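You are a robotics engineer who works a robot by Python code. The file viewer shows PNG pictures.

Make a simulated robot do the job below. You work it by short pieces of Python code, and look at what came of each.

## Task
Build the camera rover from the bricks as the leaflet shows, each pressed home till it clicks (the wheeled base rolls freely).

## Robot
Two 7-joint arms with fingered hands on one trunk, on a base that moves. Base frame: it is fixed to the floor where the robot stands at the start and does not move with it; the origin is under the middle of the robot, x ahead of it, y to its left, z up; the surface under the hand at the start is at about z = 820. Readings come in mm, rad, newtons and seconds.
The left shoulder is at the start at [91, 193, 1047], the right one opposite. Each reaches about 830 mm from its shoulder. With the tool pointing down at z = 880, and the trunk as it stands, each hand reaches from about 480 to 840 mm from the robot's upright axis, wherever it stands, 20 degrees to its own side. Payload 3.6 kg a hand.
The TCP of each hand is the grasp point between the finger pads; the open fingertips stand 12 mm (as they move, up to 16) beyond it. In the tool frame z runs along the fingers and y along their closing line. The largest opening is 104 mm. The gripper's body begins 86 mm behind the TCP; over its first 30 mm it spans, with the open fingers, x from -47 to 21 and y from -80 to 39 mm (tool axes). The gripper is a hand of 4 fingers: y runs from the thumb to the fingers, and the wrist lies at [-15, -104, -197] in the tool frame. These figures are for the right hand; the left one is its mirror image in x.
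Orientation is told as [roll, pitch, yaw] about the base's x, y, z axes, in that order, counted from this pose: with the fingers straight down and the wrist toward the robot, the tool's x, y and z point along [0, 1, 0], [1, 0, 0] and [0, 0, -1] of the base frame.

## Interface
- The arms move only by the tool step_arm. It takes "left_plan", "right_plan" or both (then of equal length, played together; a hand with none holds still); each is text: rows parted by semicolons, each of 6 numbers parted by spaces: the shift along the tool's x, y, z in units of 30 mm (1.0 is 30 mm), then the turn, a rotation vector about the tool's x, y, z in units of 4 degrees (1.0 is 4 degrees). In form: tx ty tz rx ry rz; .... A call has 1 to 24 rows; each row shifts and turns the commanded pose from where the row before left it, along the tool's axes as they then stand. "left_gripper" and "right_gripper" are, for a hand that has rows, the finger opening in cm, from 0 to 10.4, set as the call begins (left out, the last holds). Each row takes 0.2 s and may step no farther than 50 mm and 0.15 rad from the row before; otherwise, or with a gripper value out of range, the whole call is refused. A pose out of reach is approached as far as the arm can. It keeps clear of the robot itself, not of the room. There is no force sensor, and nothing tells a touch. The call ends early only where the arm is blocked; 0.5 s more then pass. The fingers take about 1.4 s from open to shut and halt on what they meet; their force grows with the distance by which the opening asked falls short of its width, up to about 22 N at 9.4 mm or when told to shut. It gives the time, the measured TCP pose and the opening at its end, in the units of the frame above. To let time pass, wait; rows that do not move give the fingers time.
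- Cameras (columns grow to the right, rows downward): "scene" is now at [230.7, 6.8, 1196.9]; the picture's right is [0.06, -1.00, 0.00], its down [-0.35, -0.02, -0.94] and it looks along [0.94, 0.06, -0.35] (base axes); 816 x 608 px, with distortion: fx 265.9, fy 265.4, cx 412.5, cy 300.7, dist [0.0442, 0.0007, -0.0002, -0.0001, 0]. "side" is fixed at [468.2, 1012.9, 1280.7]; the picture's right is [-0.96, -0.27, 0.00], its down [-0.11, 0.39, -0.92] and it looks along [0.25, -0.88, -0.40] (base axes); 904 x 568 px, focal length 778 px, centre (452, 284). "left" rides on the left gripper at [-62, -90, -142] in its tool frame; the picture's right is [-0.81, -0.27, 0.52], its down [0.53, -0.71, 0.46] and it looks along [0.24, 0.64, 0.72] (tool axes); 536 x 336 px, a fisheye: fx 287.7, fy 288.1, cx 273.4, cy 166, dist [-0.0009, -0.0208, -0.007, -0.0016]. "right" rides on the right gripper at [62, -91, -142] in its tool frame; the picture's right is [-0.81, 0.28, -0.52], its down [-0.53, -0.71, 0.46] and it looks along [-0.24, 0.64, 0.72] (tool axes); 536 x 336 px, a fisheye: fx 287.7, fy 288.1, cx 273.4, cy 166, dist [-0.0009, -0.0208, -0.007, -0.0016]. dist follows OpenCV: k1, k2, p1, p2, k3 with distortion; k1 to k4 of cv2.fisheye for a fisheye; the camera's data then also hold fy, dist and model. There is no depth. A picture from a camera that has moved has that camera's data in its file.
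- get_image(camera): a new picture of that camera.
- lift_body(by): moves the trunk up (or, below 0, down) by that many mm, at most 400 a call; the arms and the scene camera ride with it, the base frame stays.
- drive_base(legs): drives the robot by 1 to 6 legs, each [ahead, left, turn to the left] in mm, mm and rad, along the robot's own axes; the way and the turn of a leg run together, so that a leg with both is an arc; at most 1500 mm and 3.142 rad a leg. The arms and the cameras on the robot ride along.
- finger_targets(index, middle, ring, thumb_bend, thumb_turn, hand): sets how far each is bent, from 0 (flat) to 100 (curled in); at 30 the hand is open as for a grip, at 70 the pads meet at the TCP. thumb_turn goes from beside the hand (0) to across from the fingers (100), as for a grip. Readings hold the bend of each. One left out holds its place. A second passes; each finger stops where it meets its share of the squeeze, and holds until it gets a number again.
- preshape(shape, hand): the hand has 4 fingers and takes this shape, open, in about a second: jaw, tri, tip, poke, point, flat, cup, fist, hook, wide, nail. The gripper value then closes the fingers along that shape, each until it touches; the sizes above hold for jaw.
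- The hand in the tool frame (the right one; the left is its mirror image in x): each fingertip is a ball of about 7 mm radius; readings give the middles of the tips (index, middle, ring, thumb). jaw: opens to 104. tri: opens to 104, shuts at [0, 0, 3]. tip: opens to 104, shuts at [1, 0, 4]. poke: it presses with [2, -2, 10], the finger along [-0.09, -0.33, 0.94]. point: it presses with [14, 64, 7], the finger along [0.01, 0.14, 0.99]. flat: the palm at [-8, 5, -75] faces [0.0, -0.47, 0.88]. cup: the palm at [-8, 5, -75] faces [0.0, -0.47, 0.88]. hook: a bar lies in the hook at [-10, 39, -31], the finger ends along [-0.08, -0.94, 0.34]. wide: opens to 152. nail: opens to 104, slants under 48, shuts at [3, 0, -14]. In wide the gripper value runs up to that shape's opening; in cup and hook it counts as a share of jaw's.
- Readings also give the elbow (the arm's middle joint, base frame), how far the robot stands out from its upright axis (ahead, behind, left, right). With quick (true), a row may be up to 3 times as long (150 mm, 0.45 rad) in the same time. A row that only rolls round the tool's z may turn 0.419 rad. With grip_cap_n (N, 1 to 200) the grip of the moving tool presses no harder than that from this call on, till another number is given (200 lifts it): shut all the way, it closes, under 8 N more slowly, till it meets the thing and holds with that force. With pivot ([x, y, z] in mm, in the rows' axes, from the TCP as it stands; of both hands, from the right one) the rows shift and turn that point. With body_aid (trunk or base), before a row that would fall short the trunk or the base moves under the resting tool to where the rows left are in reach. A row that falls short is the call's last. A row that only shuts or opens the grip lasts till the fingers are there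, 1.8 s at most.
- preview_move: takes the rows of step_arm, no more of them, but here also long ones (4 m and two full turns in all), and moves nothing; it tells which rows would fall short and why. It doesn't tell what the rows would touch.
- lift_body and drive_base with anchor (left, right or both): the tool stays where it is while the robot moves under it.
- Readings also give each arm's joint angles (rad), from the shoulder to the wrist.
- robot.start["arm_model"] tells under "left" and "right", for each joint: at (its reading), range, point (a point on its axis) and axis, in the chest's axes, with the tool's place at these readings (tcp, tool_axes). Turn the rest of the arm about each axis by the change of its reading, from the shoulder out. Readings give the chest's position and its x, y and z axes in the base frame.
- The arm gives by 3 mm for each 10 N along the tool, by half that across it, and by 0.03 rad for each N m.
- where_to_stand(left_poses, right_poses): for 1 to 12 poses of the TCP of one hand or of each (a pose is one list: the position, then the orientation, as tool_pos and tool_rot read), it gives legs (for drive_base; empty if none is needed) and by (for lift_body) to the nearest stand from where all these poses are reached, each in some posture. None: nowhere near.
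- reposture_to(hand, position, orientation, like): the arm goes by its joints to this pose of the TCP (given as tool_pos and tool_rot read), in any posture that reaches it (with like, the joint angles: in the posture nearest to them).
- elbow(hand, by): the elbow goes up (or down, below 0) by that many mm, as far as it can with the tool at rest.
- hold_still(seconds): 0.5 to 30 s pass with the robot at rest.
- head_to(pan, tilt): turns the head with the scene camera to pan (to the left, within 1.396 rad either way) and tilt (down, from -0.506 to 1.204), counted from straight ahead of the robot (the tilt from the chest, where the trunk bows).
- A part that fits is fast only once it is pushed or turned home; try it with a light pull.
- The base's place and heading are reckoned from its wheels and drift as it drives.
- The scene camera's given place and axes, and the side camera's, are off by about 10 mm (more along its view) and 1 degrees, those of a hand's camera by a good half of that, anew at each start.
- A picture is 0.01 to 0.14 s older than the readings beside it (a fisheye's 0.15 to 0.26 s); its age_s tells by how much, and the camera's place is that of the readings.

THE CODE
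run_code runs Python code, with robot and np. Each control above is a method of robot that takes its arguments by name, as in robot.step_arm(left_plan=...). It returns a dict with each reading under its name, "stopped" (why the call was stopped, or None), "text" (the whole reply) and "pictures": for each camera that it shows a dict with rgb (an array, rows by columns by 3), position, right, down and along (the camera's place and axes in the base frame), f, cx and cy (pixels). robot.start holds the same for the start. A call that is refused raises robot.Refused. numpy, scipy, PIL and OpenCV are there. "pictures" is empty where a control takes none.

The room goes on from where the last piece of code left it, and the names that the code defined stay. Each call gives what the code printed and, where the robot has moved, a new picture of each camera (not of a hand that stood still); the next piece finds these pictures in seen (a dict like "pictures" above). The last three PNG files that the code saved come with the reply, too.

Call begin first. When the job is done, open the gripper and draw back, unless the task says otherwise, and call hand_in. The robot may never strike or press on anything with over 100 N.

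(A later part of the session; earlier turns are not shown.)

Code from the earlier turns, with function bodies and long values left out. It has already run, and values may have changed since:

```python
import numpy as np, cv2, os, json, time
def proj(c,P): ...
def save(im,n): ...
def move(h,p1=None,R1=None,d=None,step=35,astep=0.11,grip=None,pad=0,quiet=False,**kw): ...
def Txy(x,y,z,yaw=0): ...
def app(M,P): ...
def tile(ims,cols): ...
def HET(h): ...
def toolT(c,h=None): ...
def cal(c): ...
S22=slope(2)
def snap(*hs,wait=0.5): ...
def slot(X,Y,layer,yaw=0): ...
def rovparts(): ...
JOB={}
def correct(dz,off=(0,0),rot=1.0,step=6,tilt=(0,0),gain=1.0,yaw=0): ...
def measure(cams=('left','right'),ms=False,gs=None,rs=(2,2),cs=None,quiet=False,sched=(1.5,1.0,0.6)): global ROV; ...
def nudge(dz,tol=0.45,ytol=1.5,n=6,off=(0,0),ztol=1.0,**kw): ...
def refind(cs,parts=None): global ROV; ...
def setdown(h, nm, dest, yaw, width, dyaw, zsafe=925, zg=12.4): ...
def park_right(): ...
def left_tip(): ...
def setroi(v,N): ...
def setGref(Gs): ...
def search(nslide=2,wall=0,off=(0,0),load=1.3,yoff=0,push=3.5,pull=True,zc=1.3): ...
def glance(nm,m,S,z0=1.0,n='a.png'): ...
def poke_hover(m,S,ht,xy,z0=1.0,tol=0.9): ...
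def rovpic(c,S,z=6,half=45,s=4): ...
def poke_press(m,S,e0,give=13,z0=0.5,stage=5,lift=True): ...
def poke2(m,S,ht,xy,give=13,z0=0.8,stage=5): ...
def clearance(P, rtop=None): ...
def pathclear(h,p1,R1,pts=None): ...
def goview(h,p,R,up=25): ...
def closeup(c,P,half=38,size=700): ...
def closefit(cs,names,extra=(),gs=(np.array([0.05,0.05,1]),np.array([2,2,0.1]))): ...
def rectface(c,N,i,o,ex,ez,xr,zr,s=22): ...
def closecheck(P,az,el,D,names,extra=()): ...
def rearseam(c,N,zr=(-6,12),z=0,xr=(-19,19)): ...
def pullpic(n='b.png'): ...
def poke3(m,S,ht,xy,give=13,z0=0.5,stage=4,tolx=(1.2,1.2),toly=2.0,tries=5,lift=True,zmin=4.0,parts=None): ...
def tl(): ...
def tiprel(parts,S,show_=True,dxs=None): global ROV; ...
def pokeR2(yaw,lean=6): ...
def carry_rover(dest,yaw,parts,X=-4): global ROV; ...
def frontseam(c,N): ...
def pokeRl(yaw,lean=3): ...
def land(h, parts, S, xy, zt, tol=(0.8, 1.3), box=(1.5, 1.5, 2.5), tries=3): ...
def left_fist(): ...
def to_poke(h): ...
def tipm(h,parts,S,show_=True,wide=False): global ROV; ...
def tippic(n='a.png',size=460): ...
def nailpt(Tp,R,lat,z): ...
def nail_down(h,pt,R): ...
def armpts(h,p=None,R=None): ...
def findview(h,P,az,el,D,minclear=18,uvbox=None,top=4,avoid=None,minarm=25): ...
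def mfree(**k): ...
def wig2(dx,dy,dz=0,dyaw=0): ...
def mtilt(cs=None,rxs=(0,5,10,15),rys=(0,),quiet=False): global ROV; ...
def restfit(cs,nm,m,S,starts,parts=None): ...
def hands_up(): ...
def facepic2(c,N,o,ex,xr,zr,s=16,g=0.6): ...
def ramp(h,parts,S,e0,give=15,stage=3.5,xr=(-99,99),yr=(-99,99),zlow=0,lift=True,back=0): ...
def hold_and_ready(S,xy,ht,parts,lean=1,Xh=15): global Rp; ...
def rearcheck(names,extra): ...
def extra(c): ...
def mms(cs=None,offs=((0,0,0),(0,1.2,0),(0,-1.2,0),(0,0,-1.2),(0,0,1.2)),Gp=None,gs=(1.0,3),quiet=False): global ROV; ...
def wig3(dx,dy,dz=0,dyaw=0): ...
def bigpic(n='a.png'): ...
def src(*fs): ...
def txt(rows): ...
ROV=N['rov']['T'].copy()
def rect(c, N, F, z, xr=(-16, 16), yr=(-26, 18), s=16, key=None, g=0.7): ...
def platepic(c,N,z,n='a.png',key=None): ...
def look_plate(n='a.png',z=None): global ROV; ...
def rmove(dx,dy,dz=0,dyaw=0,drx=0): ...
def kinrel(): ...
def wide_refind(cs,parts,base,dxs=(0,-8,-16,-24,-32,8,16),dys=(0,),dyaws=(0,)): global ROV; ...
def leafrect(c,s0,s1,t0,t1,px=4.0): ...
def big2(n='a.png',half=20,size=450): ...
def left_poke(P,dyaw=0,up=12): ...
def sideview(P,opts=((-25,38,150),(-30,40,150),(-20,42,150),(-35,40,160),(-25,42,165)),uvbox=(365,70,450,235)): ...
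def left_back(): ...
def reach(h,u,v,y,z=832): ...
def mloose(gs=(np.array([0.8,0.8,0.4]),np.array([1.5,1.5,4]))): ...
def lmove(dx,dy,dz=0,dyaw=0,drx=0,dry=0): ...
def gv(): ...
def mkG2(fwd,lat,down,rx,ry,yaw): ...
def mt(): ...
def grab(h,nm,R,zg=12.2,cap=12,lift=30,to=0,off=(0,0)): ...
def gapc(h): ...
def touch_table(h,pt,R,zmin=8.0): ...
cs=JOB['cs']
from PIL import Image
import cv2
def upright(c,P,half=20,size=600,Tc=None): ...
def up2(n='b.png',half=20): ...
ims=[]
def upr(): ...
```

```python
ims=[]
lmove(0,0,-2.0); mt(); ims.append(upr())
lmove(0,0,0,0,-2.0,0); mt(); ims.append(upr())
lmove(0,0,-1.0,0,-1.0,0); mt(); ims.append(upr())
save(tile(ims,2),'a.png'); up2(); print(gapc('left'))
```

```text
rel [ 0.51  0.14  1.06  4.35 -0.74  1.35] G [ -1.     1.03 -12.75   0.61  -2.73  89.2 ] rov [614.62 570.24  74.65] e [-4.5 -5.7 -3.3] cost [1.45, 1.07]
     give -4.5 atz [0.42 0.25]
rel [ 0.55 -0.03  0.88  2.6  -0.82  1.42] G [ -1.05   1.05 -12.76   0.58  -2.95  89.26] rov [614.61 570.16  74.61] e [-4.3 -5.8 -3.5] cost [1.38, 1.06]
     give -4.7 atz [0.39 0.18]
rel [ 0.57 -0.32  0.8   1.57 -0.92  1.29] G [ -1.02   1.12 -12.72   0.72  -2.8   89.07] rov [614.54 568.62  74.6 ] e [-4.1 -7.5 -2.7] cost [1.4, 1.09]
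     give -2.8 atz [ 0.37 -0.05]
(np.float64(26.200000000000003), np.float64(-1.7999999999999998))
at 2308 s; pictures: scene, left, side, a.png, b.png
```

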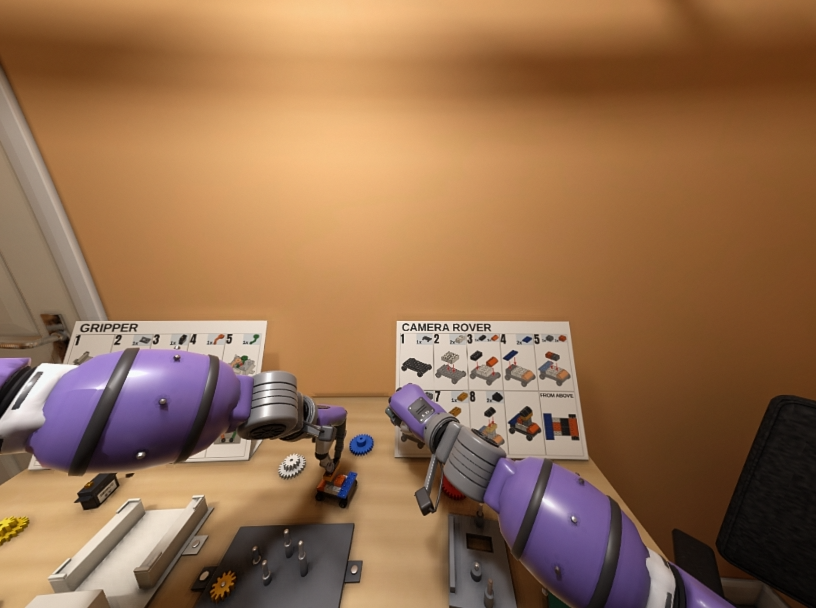

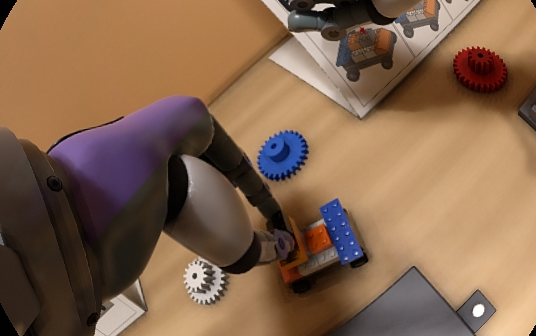

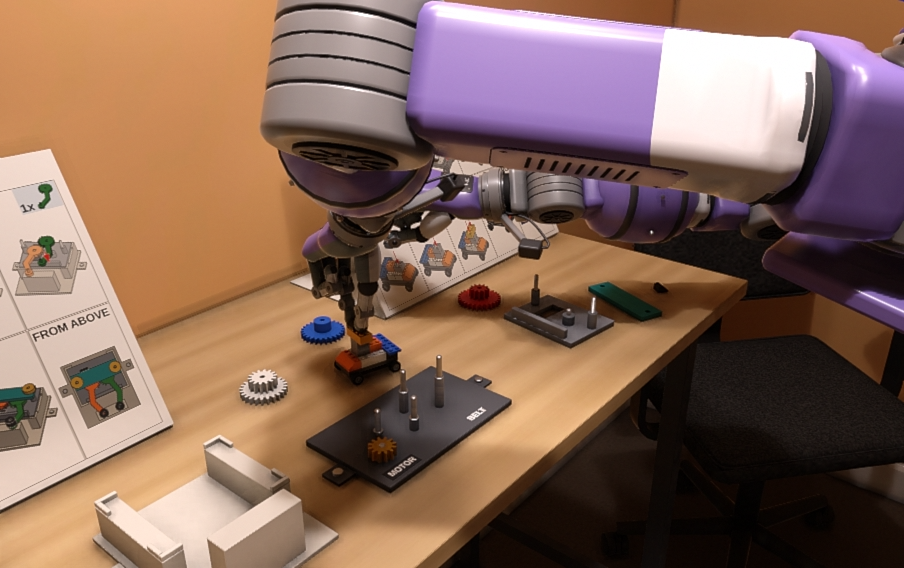

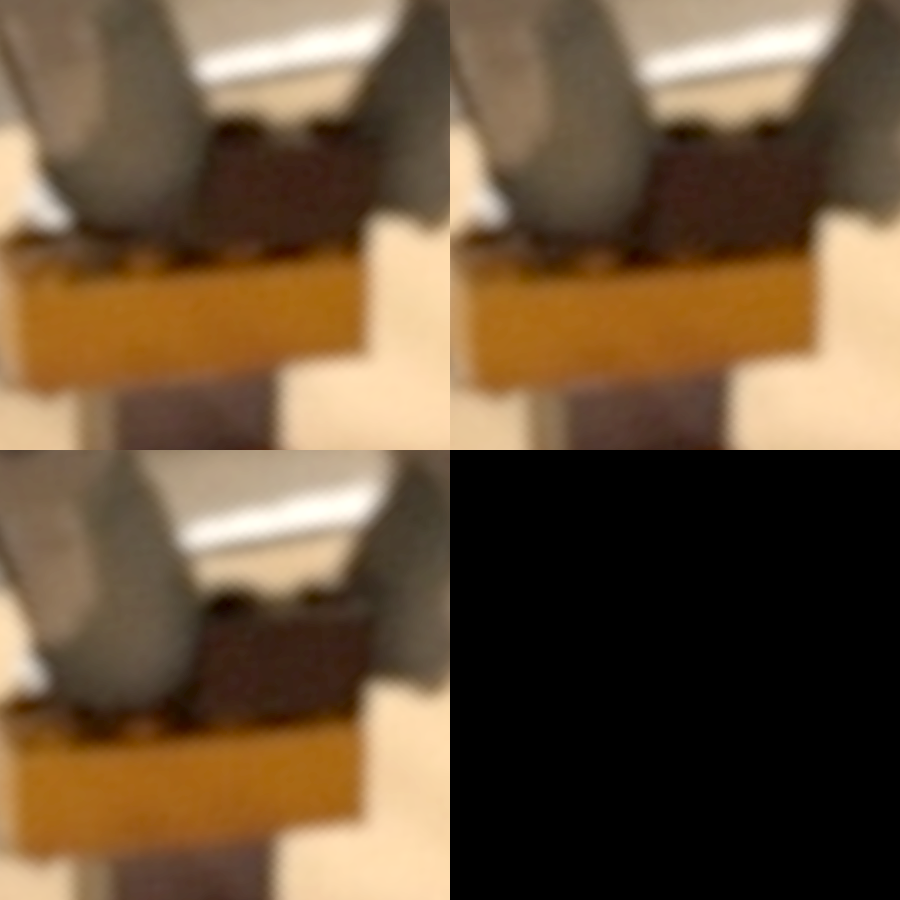

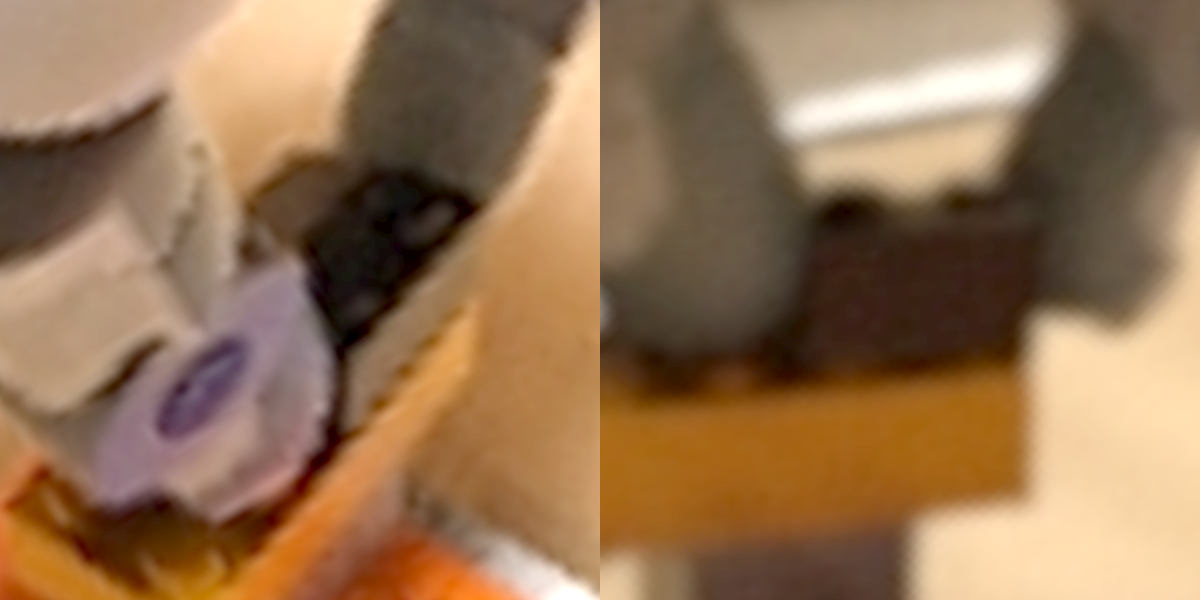

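```python
move('left',d=[0,0,4.2],step=1.5,quiet=True); mt(); ims=[upr()]
move('left',grip=24,d=[0,0,1.0],pad=3,quiet=True)
cs=snap('left','right'); P=app(ROV@JOB['S'],[0,4,3])[0]; ims.append(upright(cs[1],P,20,450)); ims.append(upright(cs[0],P,20,450))
save(tile(ims,2),'a.png'); print(gapc('left'))
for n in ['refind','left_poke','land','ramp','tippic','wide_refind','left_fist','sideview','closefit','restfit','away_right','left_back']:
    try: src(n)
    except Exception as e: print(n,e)
```

```text
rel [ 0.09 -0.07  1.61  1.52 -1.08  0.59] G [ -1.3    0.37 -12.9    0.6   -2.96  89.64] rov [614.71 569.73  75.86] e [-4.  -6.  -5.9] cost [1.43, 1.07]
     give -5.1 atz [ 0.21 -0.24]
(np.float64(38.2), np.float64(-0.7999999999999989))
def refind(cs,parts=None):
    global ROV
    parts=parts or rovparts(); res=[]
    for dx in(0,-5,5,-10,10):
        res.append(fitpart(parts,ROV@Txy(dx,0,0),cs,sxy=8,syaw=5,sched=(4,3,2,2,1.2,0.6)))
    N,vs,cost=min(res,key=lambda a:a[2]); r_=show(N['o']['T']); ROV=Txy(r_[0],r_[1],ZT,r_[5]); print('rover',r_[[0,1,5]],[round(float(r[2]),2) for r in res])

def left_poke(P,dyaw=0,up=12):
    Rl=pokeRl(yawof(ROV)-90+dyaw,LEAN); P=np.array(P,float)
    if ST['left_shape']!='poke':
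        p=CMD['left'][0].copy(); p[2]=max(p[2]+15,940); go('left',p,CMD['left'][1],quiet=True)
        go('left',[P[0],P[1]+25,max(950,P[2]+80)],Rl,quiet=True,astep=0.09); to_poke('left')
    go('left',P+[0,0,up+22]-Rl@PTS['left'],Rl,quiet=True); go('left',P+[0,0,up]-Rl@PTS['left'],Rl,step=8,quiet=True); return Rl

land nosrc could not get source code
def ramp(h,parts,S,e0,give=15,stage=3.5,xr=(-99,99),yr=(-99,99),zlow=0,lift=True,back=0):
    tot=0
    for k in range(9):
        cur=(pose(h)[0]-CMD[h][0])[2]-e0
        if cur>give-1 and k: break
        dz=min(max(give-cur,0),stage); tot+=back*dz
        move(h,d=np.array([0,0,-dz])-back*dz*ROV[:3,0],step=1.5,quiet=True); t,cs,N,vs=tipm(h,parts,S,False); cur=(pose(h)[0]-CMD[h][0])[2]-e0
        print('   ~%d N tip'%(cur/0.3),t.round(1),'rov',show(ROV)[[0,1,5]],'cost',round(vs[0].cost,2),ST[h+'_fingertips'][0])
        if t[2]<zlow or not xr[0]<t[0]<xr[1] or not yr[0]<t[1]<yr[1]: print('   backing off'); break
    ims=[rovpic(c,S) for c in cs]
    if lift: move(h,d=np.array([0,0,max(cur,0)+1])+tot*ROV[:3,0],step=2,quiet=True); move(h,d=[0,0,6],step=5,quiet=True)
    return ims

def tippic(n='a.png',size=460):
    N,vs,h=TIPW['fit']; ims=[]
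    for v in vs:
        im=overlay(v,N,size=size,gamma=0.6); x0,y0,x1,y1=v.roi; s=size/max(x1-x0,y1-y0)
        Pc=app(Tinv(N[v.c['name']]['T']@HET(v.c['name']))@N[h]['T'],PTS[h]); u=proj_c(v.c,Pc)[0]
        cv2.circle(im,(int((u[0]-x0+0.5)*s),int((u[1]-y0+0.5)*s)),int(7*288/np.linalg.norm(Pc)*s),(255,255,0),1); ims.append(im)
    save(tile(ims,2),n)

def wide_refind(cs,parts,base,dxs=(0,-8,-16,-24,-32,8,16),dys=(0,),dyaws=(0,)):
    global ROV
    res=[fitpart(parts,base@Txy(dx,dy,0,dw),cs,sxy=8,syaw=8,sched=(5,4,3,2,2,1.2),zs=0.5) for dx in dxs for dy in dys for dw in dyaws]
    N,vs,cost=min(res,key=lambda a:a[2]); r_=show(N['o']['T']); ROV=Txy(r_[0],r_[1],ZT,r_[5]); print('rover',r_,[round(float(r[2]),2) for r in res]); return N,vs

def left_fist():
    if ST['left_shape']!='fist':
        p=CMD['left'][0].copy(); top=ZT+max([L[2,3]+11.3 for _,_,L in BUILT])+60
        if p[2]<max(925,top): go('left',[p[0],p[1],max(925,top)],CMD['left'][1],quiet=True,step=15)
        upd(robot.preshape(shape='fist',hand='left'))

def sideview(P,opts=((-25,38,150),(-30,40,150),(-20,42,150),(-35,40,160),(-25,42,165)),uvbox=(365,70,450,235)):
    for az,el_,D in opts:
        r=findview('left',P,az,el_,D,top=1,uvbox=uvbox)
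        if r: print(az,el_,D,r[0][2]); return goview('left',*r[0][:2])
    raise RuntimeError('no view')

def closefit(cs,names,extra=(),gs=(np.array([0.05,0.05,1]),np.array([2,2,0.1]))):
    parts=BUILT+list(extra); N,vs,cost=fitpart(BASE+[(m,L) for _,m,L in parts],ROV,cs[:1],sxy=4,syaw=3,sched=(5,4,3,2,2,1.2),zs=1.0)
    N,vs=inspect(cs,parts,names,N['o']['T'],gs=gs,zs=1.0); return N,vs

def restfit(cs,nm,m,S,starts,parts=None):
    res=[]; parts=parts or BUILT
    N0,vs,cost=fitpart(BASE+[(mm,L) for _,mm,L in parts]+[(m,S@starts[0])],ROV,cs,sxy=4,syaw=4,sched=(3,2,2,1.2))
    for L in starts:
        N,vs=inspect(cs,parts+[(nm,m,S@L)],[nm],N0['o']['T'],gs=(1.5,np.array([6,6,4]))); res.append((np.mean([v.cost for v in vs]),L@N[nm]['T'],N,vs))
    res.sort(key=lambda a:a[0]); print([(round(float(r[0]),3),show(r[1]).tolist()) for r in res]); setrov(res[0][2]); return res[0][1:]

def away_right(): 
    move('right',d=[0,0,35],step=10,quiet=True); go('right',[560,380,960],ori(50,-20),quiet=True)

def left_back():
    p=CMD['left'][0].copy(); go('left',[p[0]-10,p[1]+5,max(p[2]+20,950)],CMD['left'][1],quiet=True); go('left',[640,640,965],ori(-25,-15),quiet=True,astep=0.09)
at 2312 s; pictures: scene, left, side, a.png
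```

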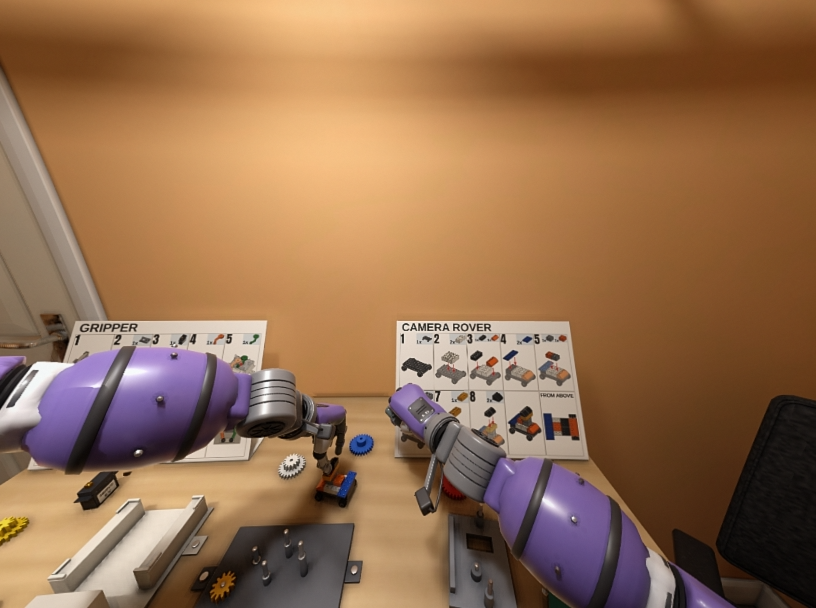

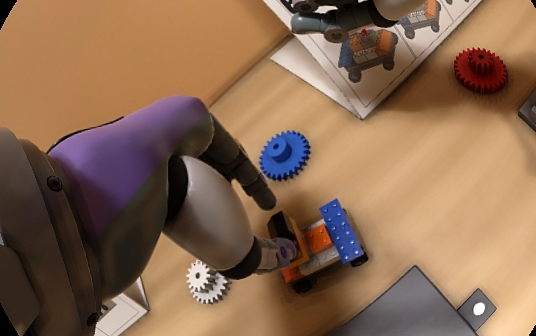

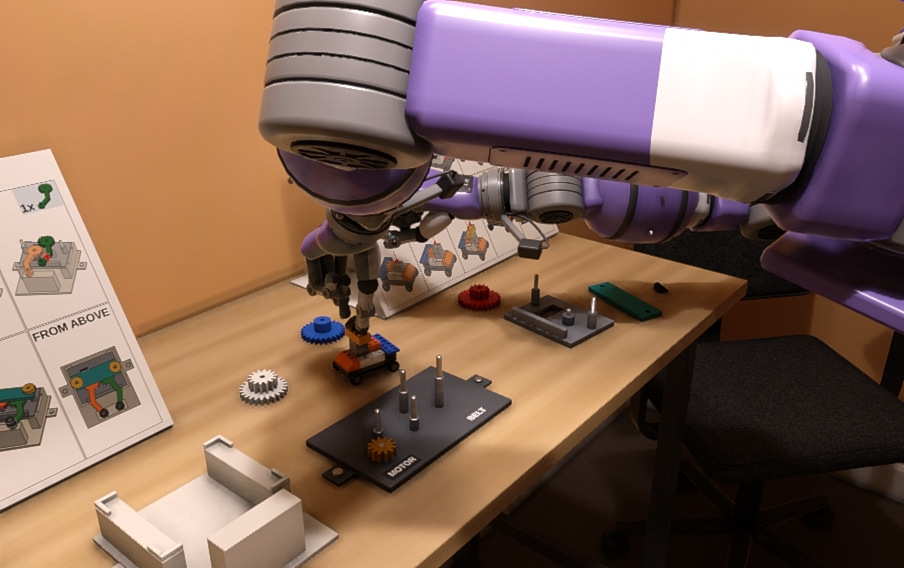

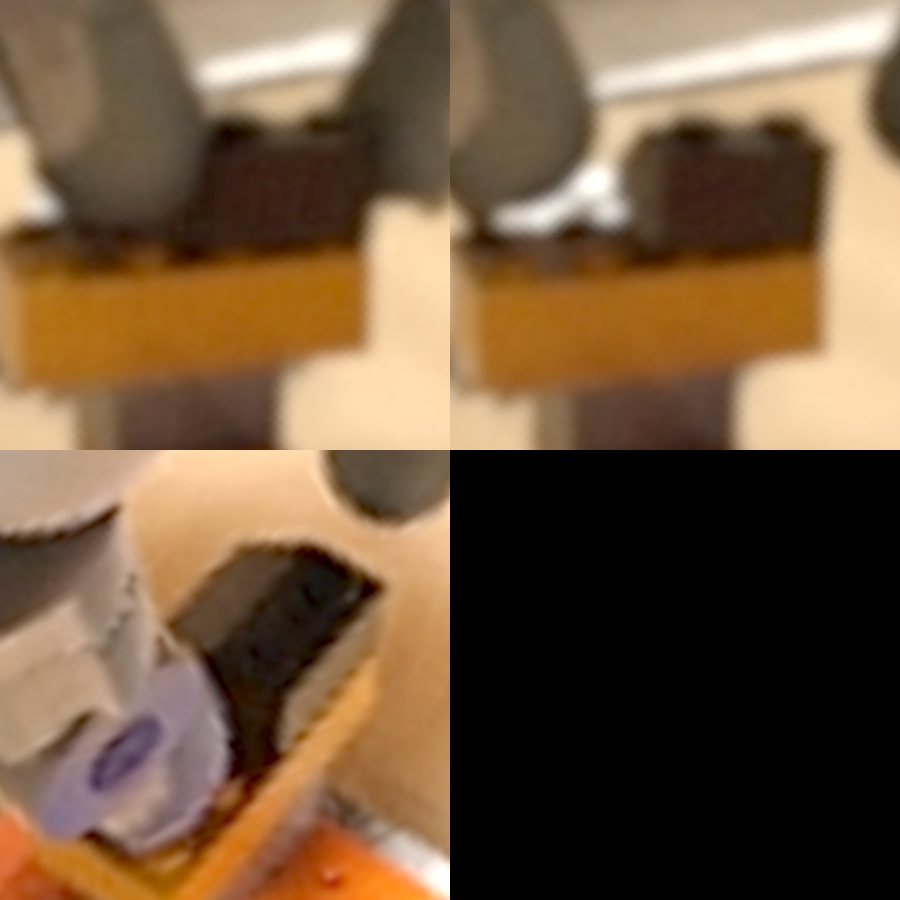

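```python
move('left',d=[0,0,12],step=3,quiet=True); move('left',d=[0,0,33],step=7,quiet=True)
S=slot(8,-8,4); m=S22
parts=rovparts()+[(m,S@Txy(0,0,1.1))]
cs=snap('left','right'); refind(cs,parts)
L,N,vs=restfit(cs,'slope2',m,S,[Txy(0,0,1.1)])
P=app(ROV@S,[0,4,3])[0]; save(tile([upright(c,P,24,500) for c in cs],2),'b.png')
left_poke(app(ROV@S,[1,2,18.7])[0])
t,cs,N,vs=tipm('left',parts,S,False); print(t); tippic()
import dis
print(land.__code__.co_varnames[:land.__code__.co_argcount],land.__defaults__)
```

```text
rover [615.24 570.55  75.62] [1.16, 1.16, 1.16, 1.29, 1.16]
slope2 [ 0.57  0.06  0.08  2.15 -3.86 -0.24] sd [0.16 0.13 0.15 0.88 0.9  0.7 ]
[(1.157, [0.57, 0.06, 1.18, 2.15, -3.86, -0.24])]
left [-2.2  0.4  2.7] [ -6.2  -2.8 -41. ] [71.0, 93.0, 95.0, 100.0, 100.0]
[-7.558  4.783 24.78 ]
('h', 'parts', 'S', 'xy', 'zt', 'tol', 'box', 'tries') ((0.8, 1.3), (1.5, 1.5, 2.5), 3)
at 2322 s; pictures: scene, left, side, b.png, a.png
```

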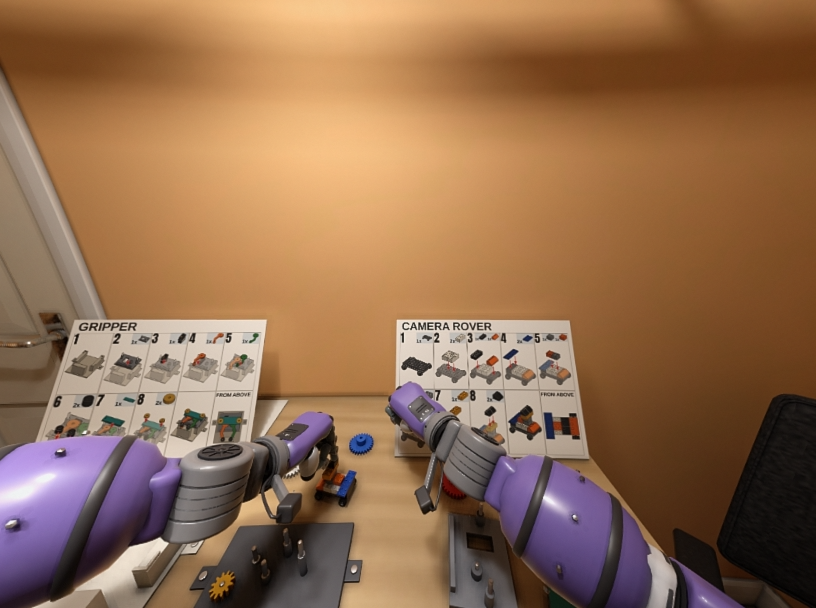

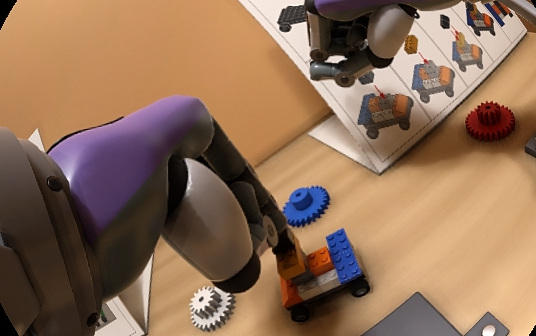

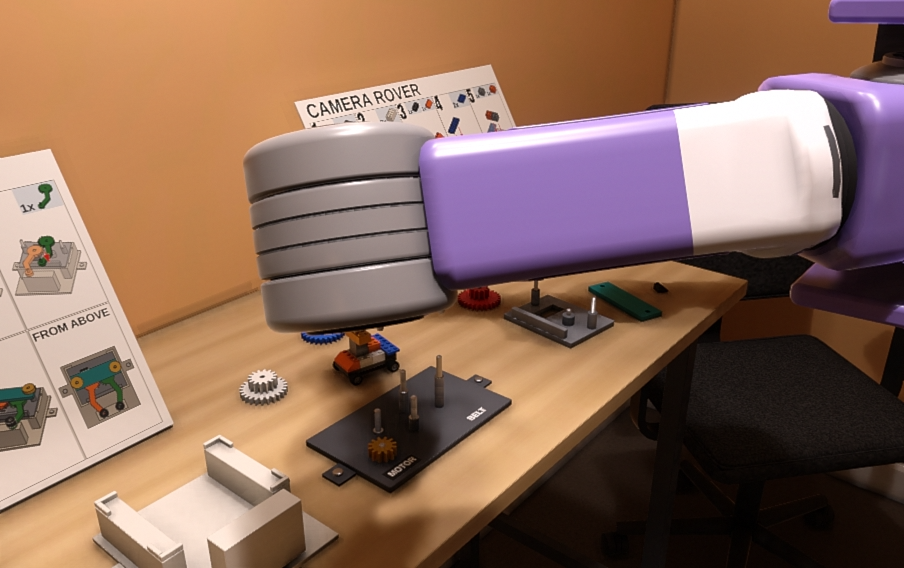

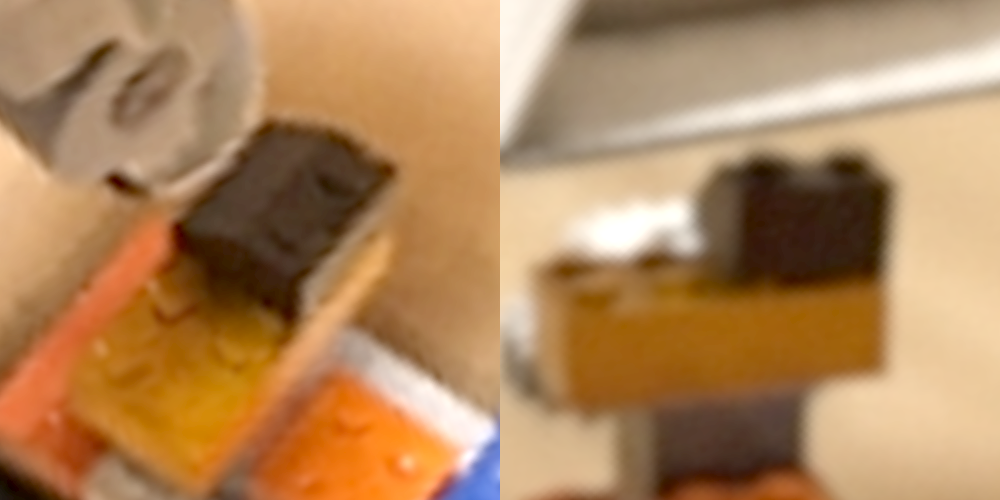

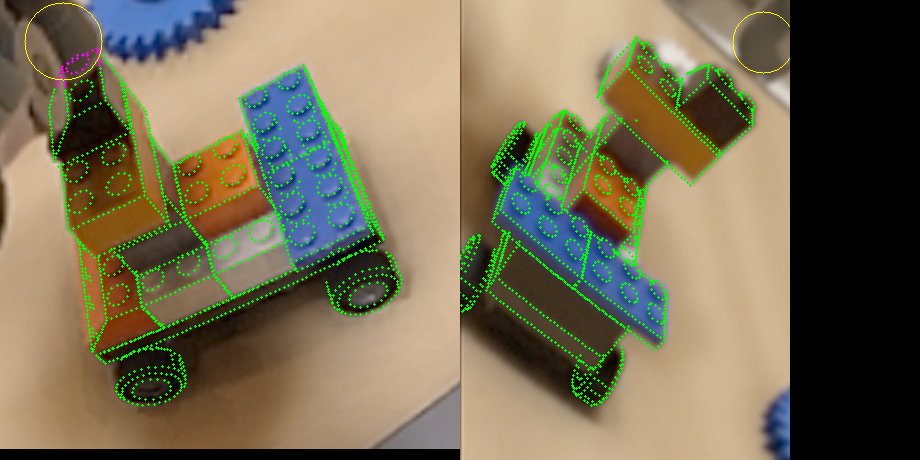

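```python
el=land('left',parts,S,(-0.9,2.2),18.0,tol=(0.7,0.9),box=(1.5,1.5,1.5)); print(el); tippic()
cs=snap('left','right'); P=app(ROV@S,[0,2,10])[0]; save(tile([upright(c,P,24,500) for c in cs],2),'b.png')
```

```text
hover [-0.3  2.3 20.8] touch [ 0.4  2.2 18.3] give 1.7 [-2.2, 0.4, 2.7]
-6.0
at 2326 s; pictures: scene, left, side, a.png, b.png
```

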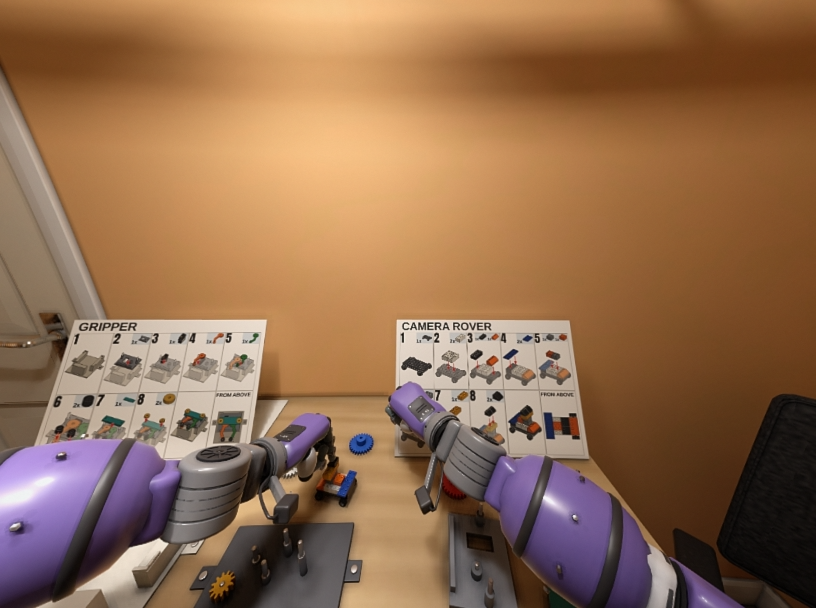

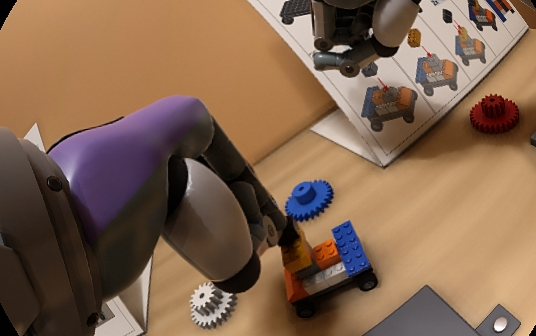

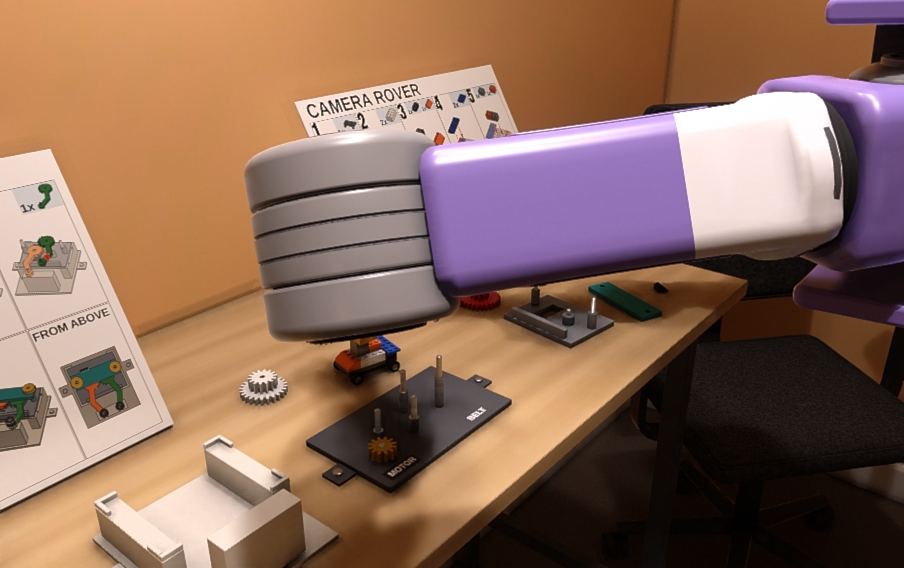

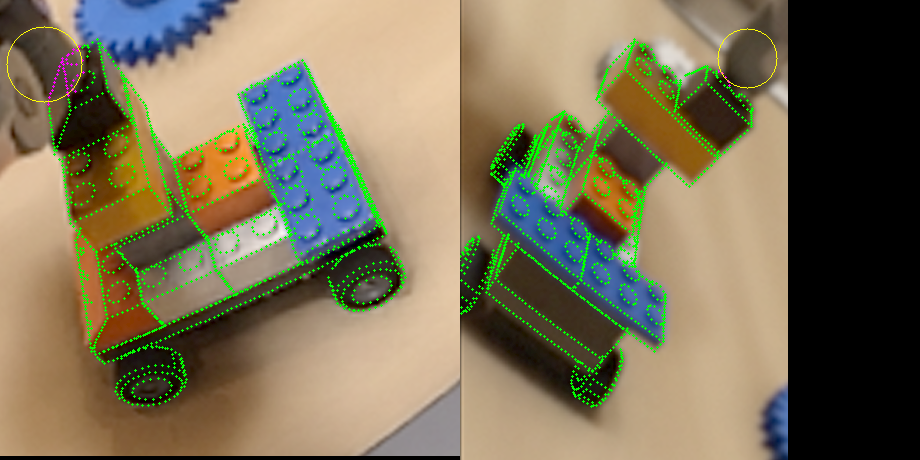

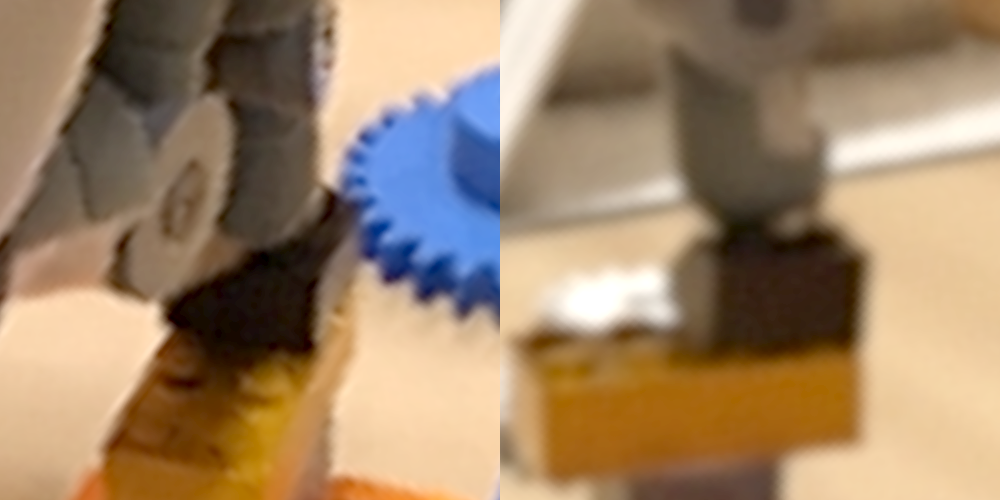

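```python
move('left',d=[0,0,4.5],step=2,quiet=True); move('left',d=-1.5*ROV[:3,0],step=2,quiet=True)
t,cs,N,vs=tipm('left',parts,S,False); print(t,gv())
move('left',d=[0,0,-4.5],step=1.5,quiet=True)
t,cs,N,vs=tipm('left',parts,S,False); print(t,gv()); tippic()
P=app(ROV@S,[0,2,10])[0]; save(tile([upright(c,P,24,500) for c in cs],2),'b.png')
```

```text
[-0.603  1.803 21.827] -5.7
[-0.724  2.395 18.219] -3.9
at 2330 s; pictures: scene, side, a.png, b.png
```

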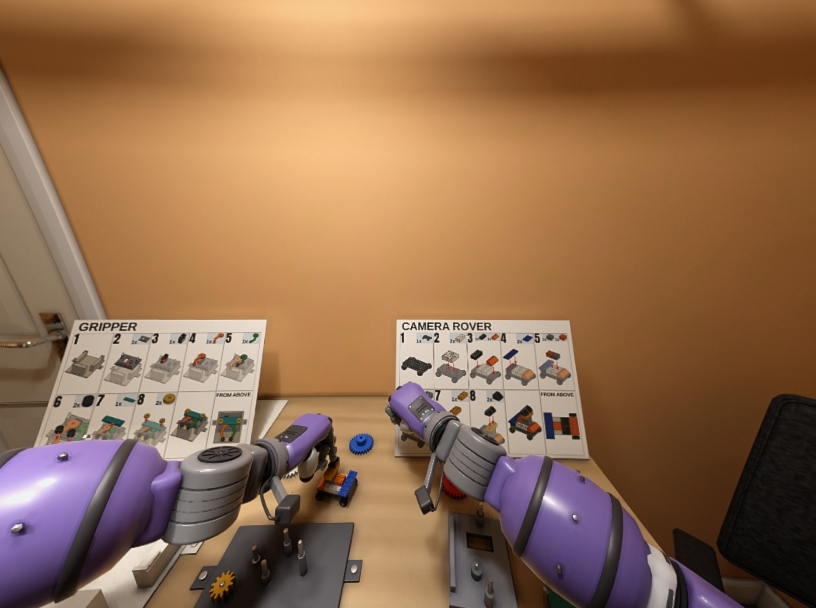

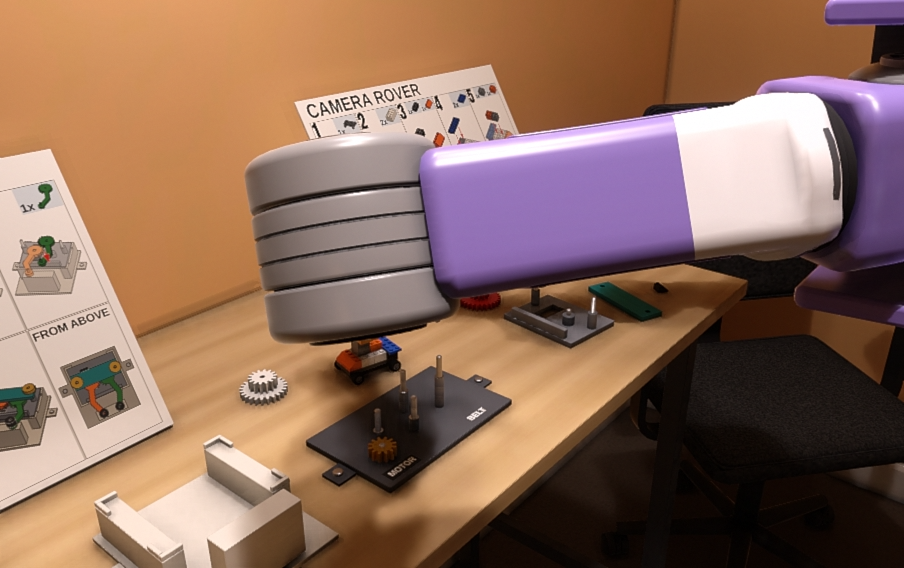

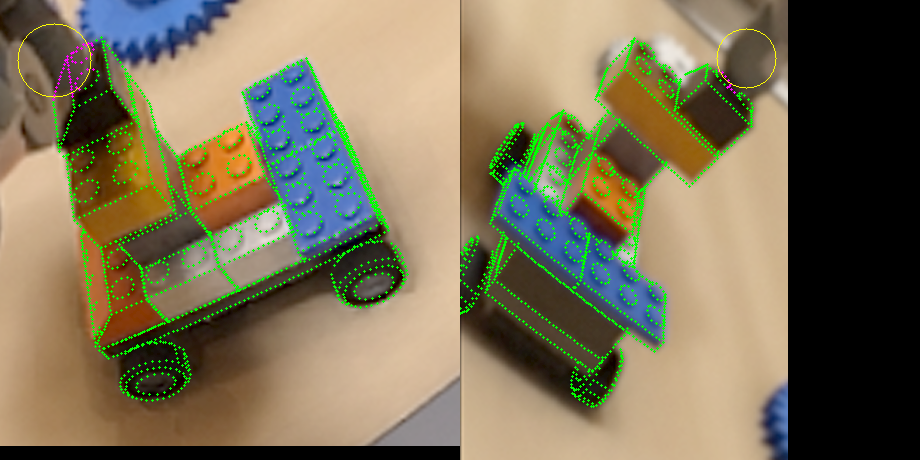

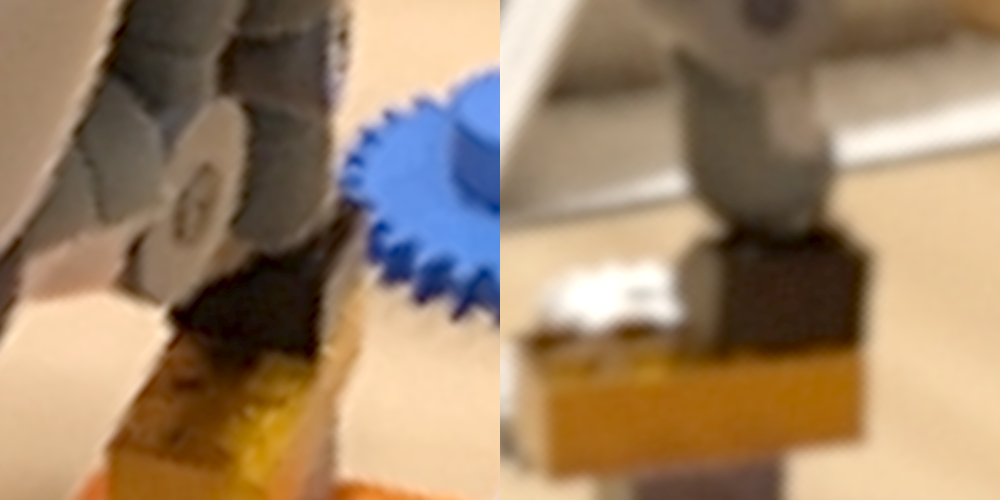

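```python
ims=ramp('left',parts,S,-5.3,give=15.5,stage=3.0,zlow=13,xr=(-3.5,1.0),yr=(-1.0,5.5),lift=False)
cs=snap('left','right'); P=app(ROV@S,[0,2,4])[0]; save(tile([upright(c,P,24,500) for c in cs],2),'b.png')
print(gv())
```

```text
~8 N tip [-0.9  1.8 17.7] rov [615.04 569.67  75.85] cost 1.36 [-2.5, -0.4, 3.7]
   ~17 N tip [-0.9  2.1 17.4] rov [615.53 569.46  75.86] cost 1.37 [-2.5, 0.3, 2.5]
   ~28 N tip [-0.7  1.4 17.1] rov [615.27 568.32  75.67] cost 1.39 [-1.7, 0.7, 3.1]
   ~25 N tip [ 0.5  0.6 14.3] rov [612.78 568.72  76.  ] cost 1.51 [-2.0, 6.1, 5.3]
   ~-4 N tip [-0.9 -3.4  3.6] rov [611.05 569.8   76.72] cost 0.36 [-3.0, 1.4, 2.9]
   backing off
-6.6
at 2338 s; pictures: scene, left, side, b.png
```

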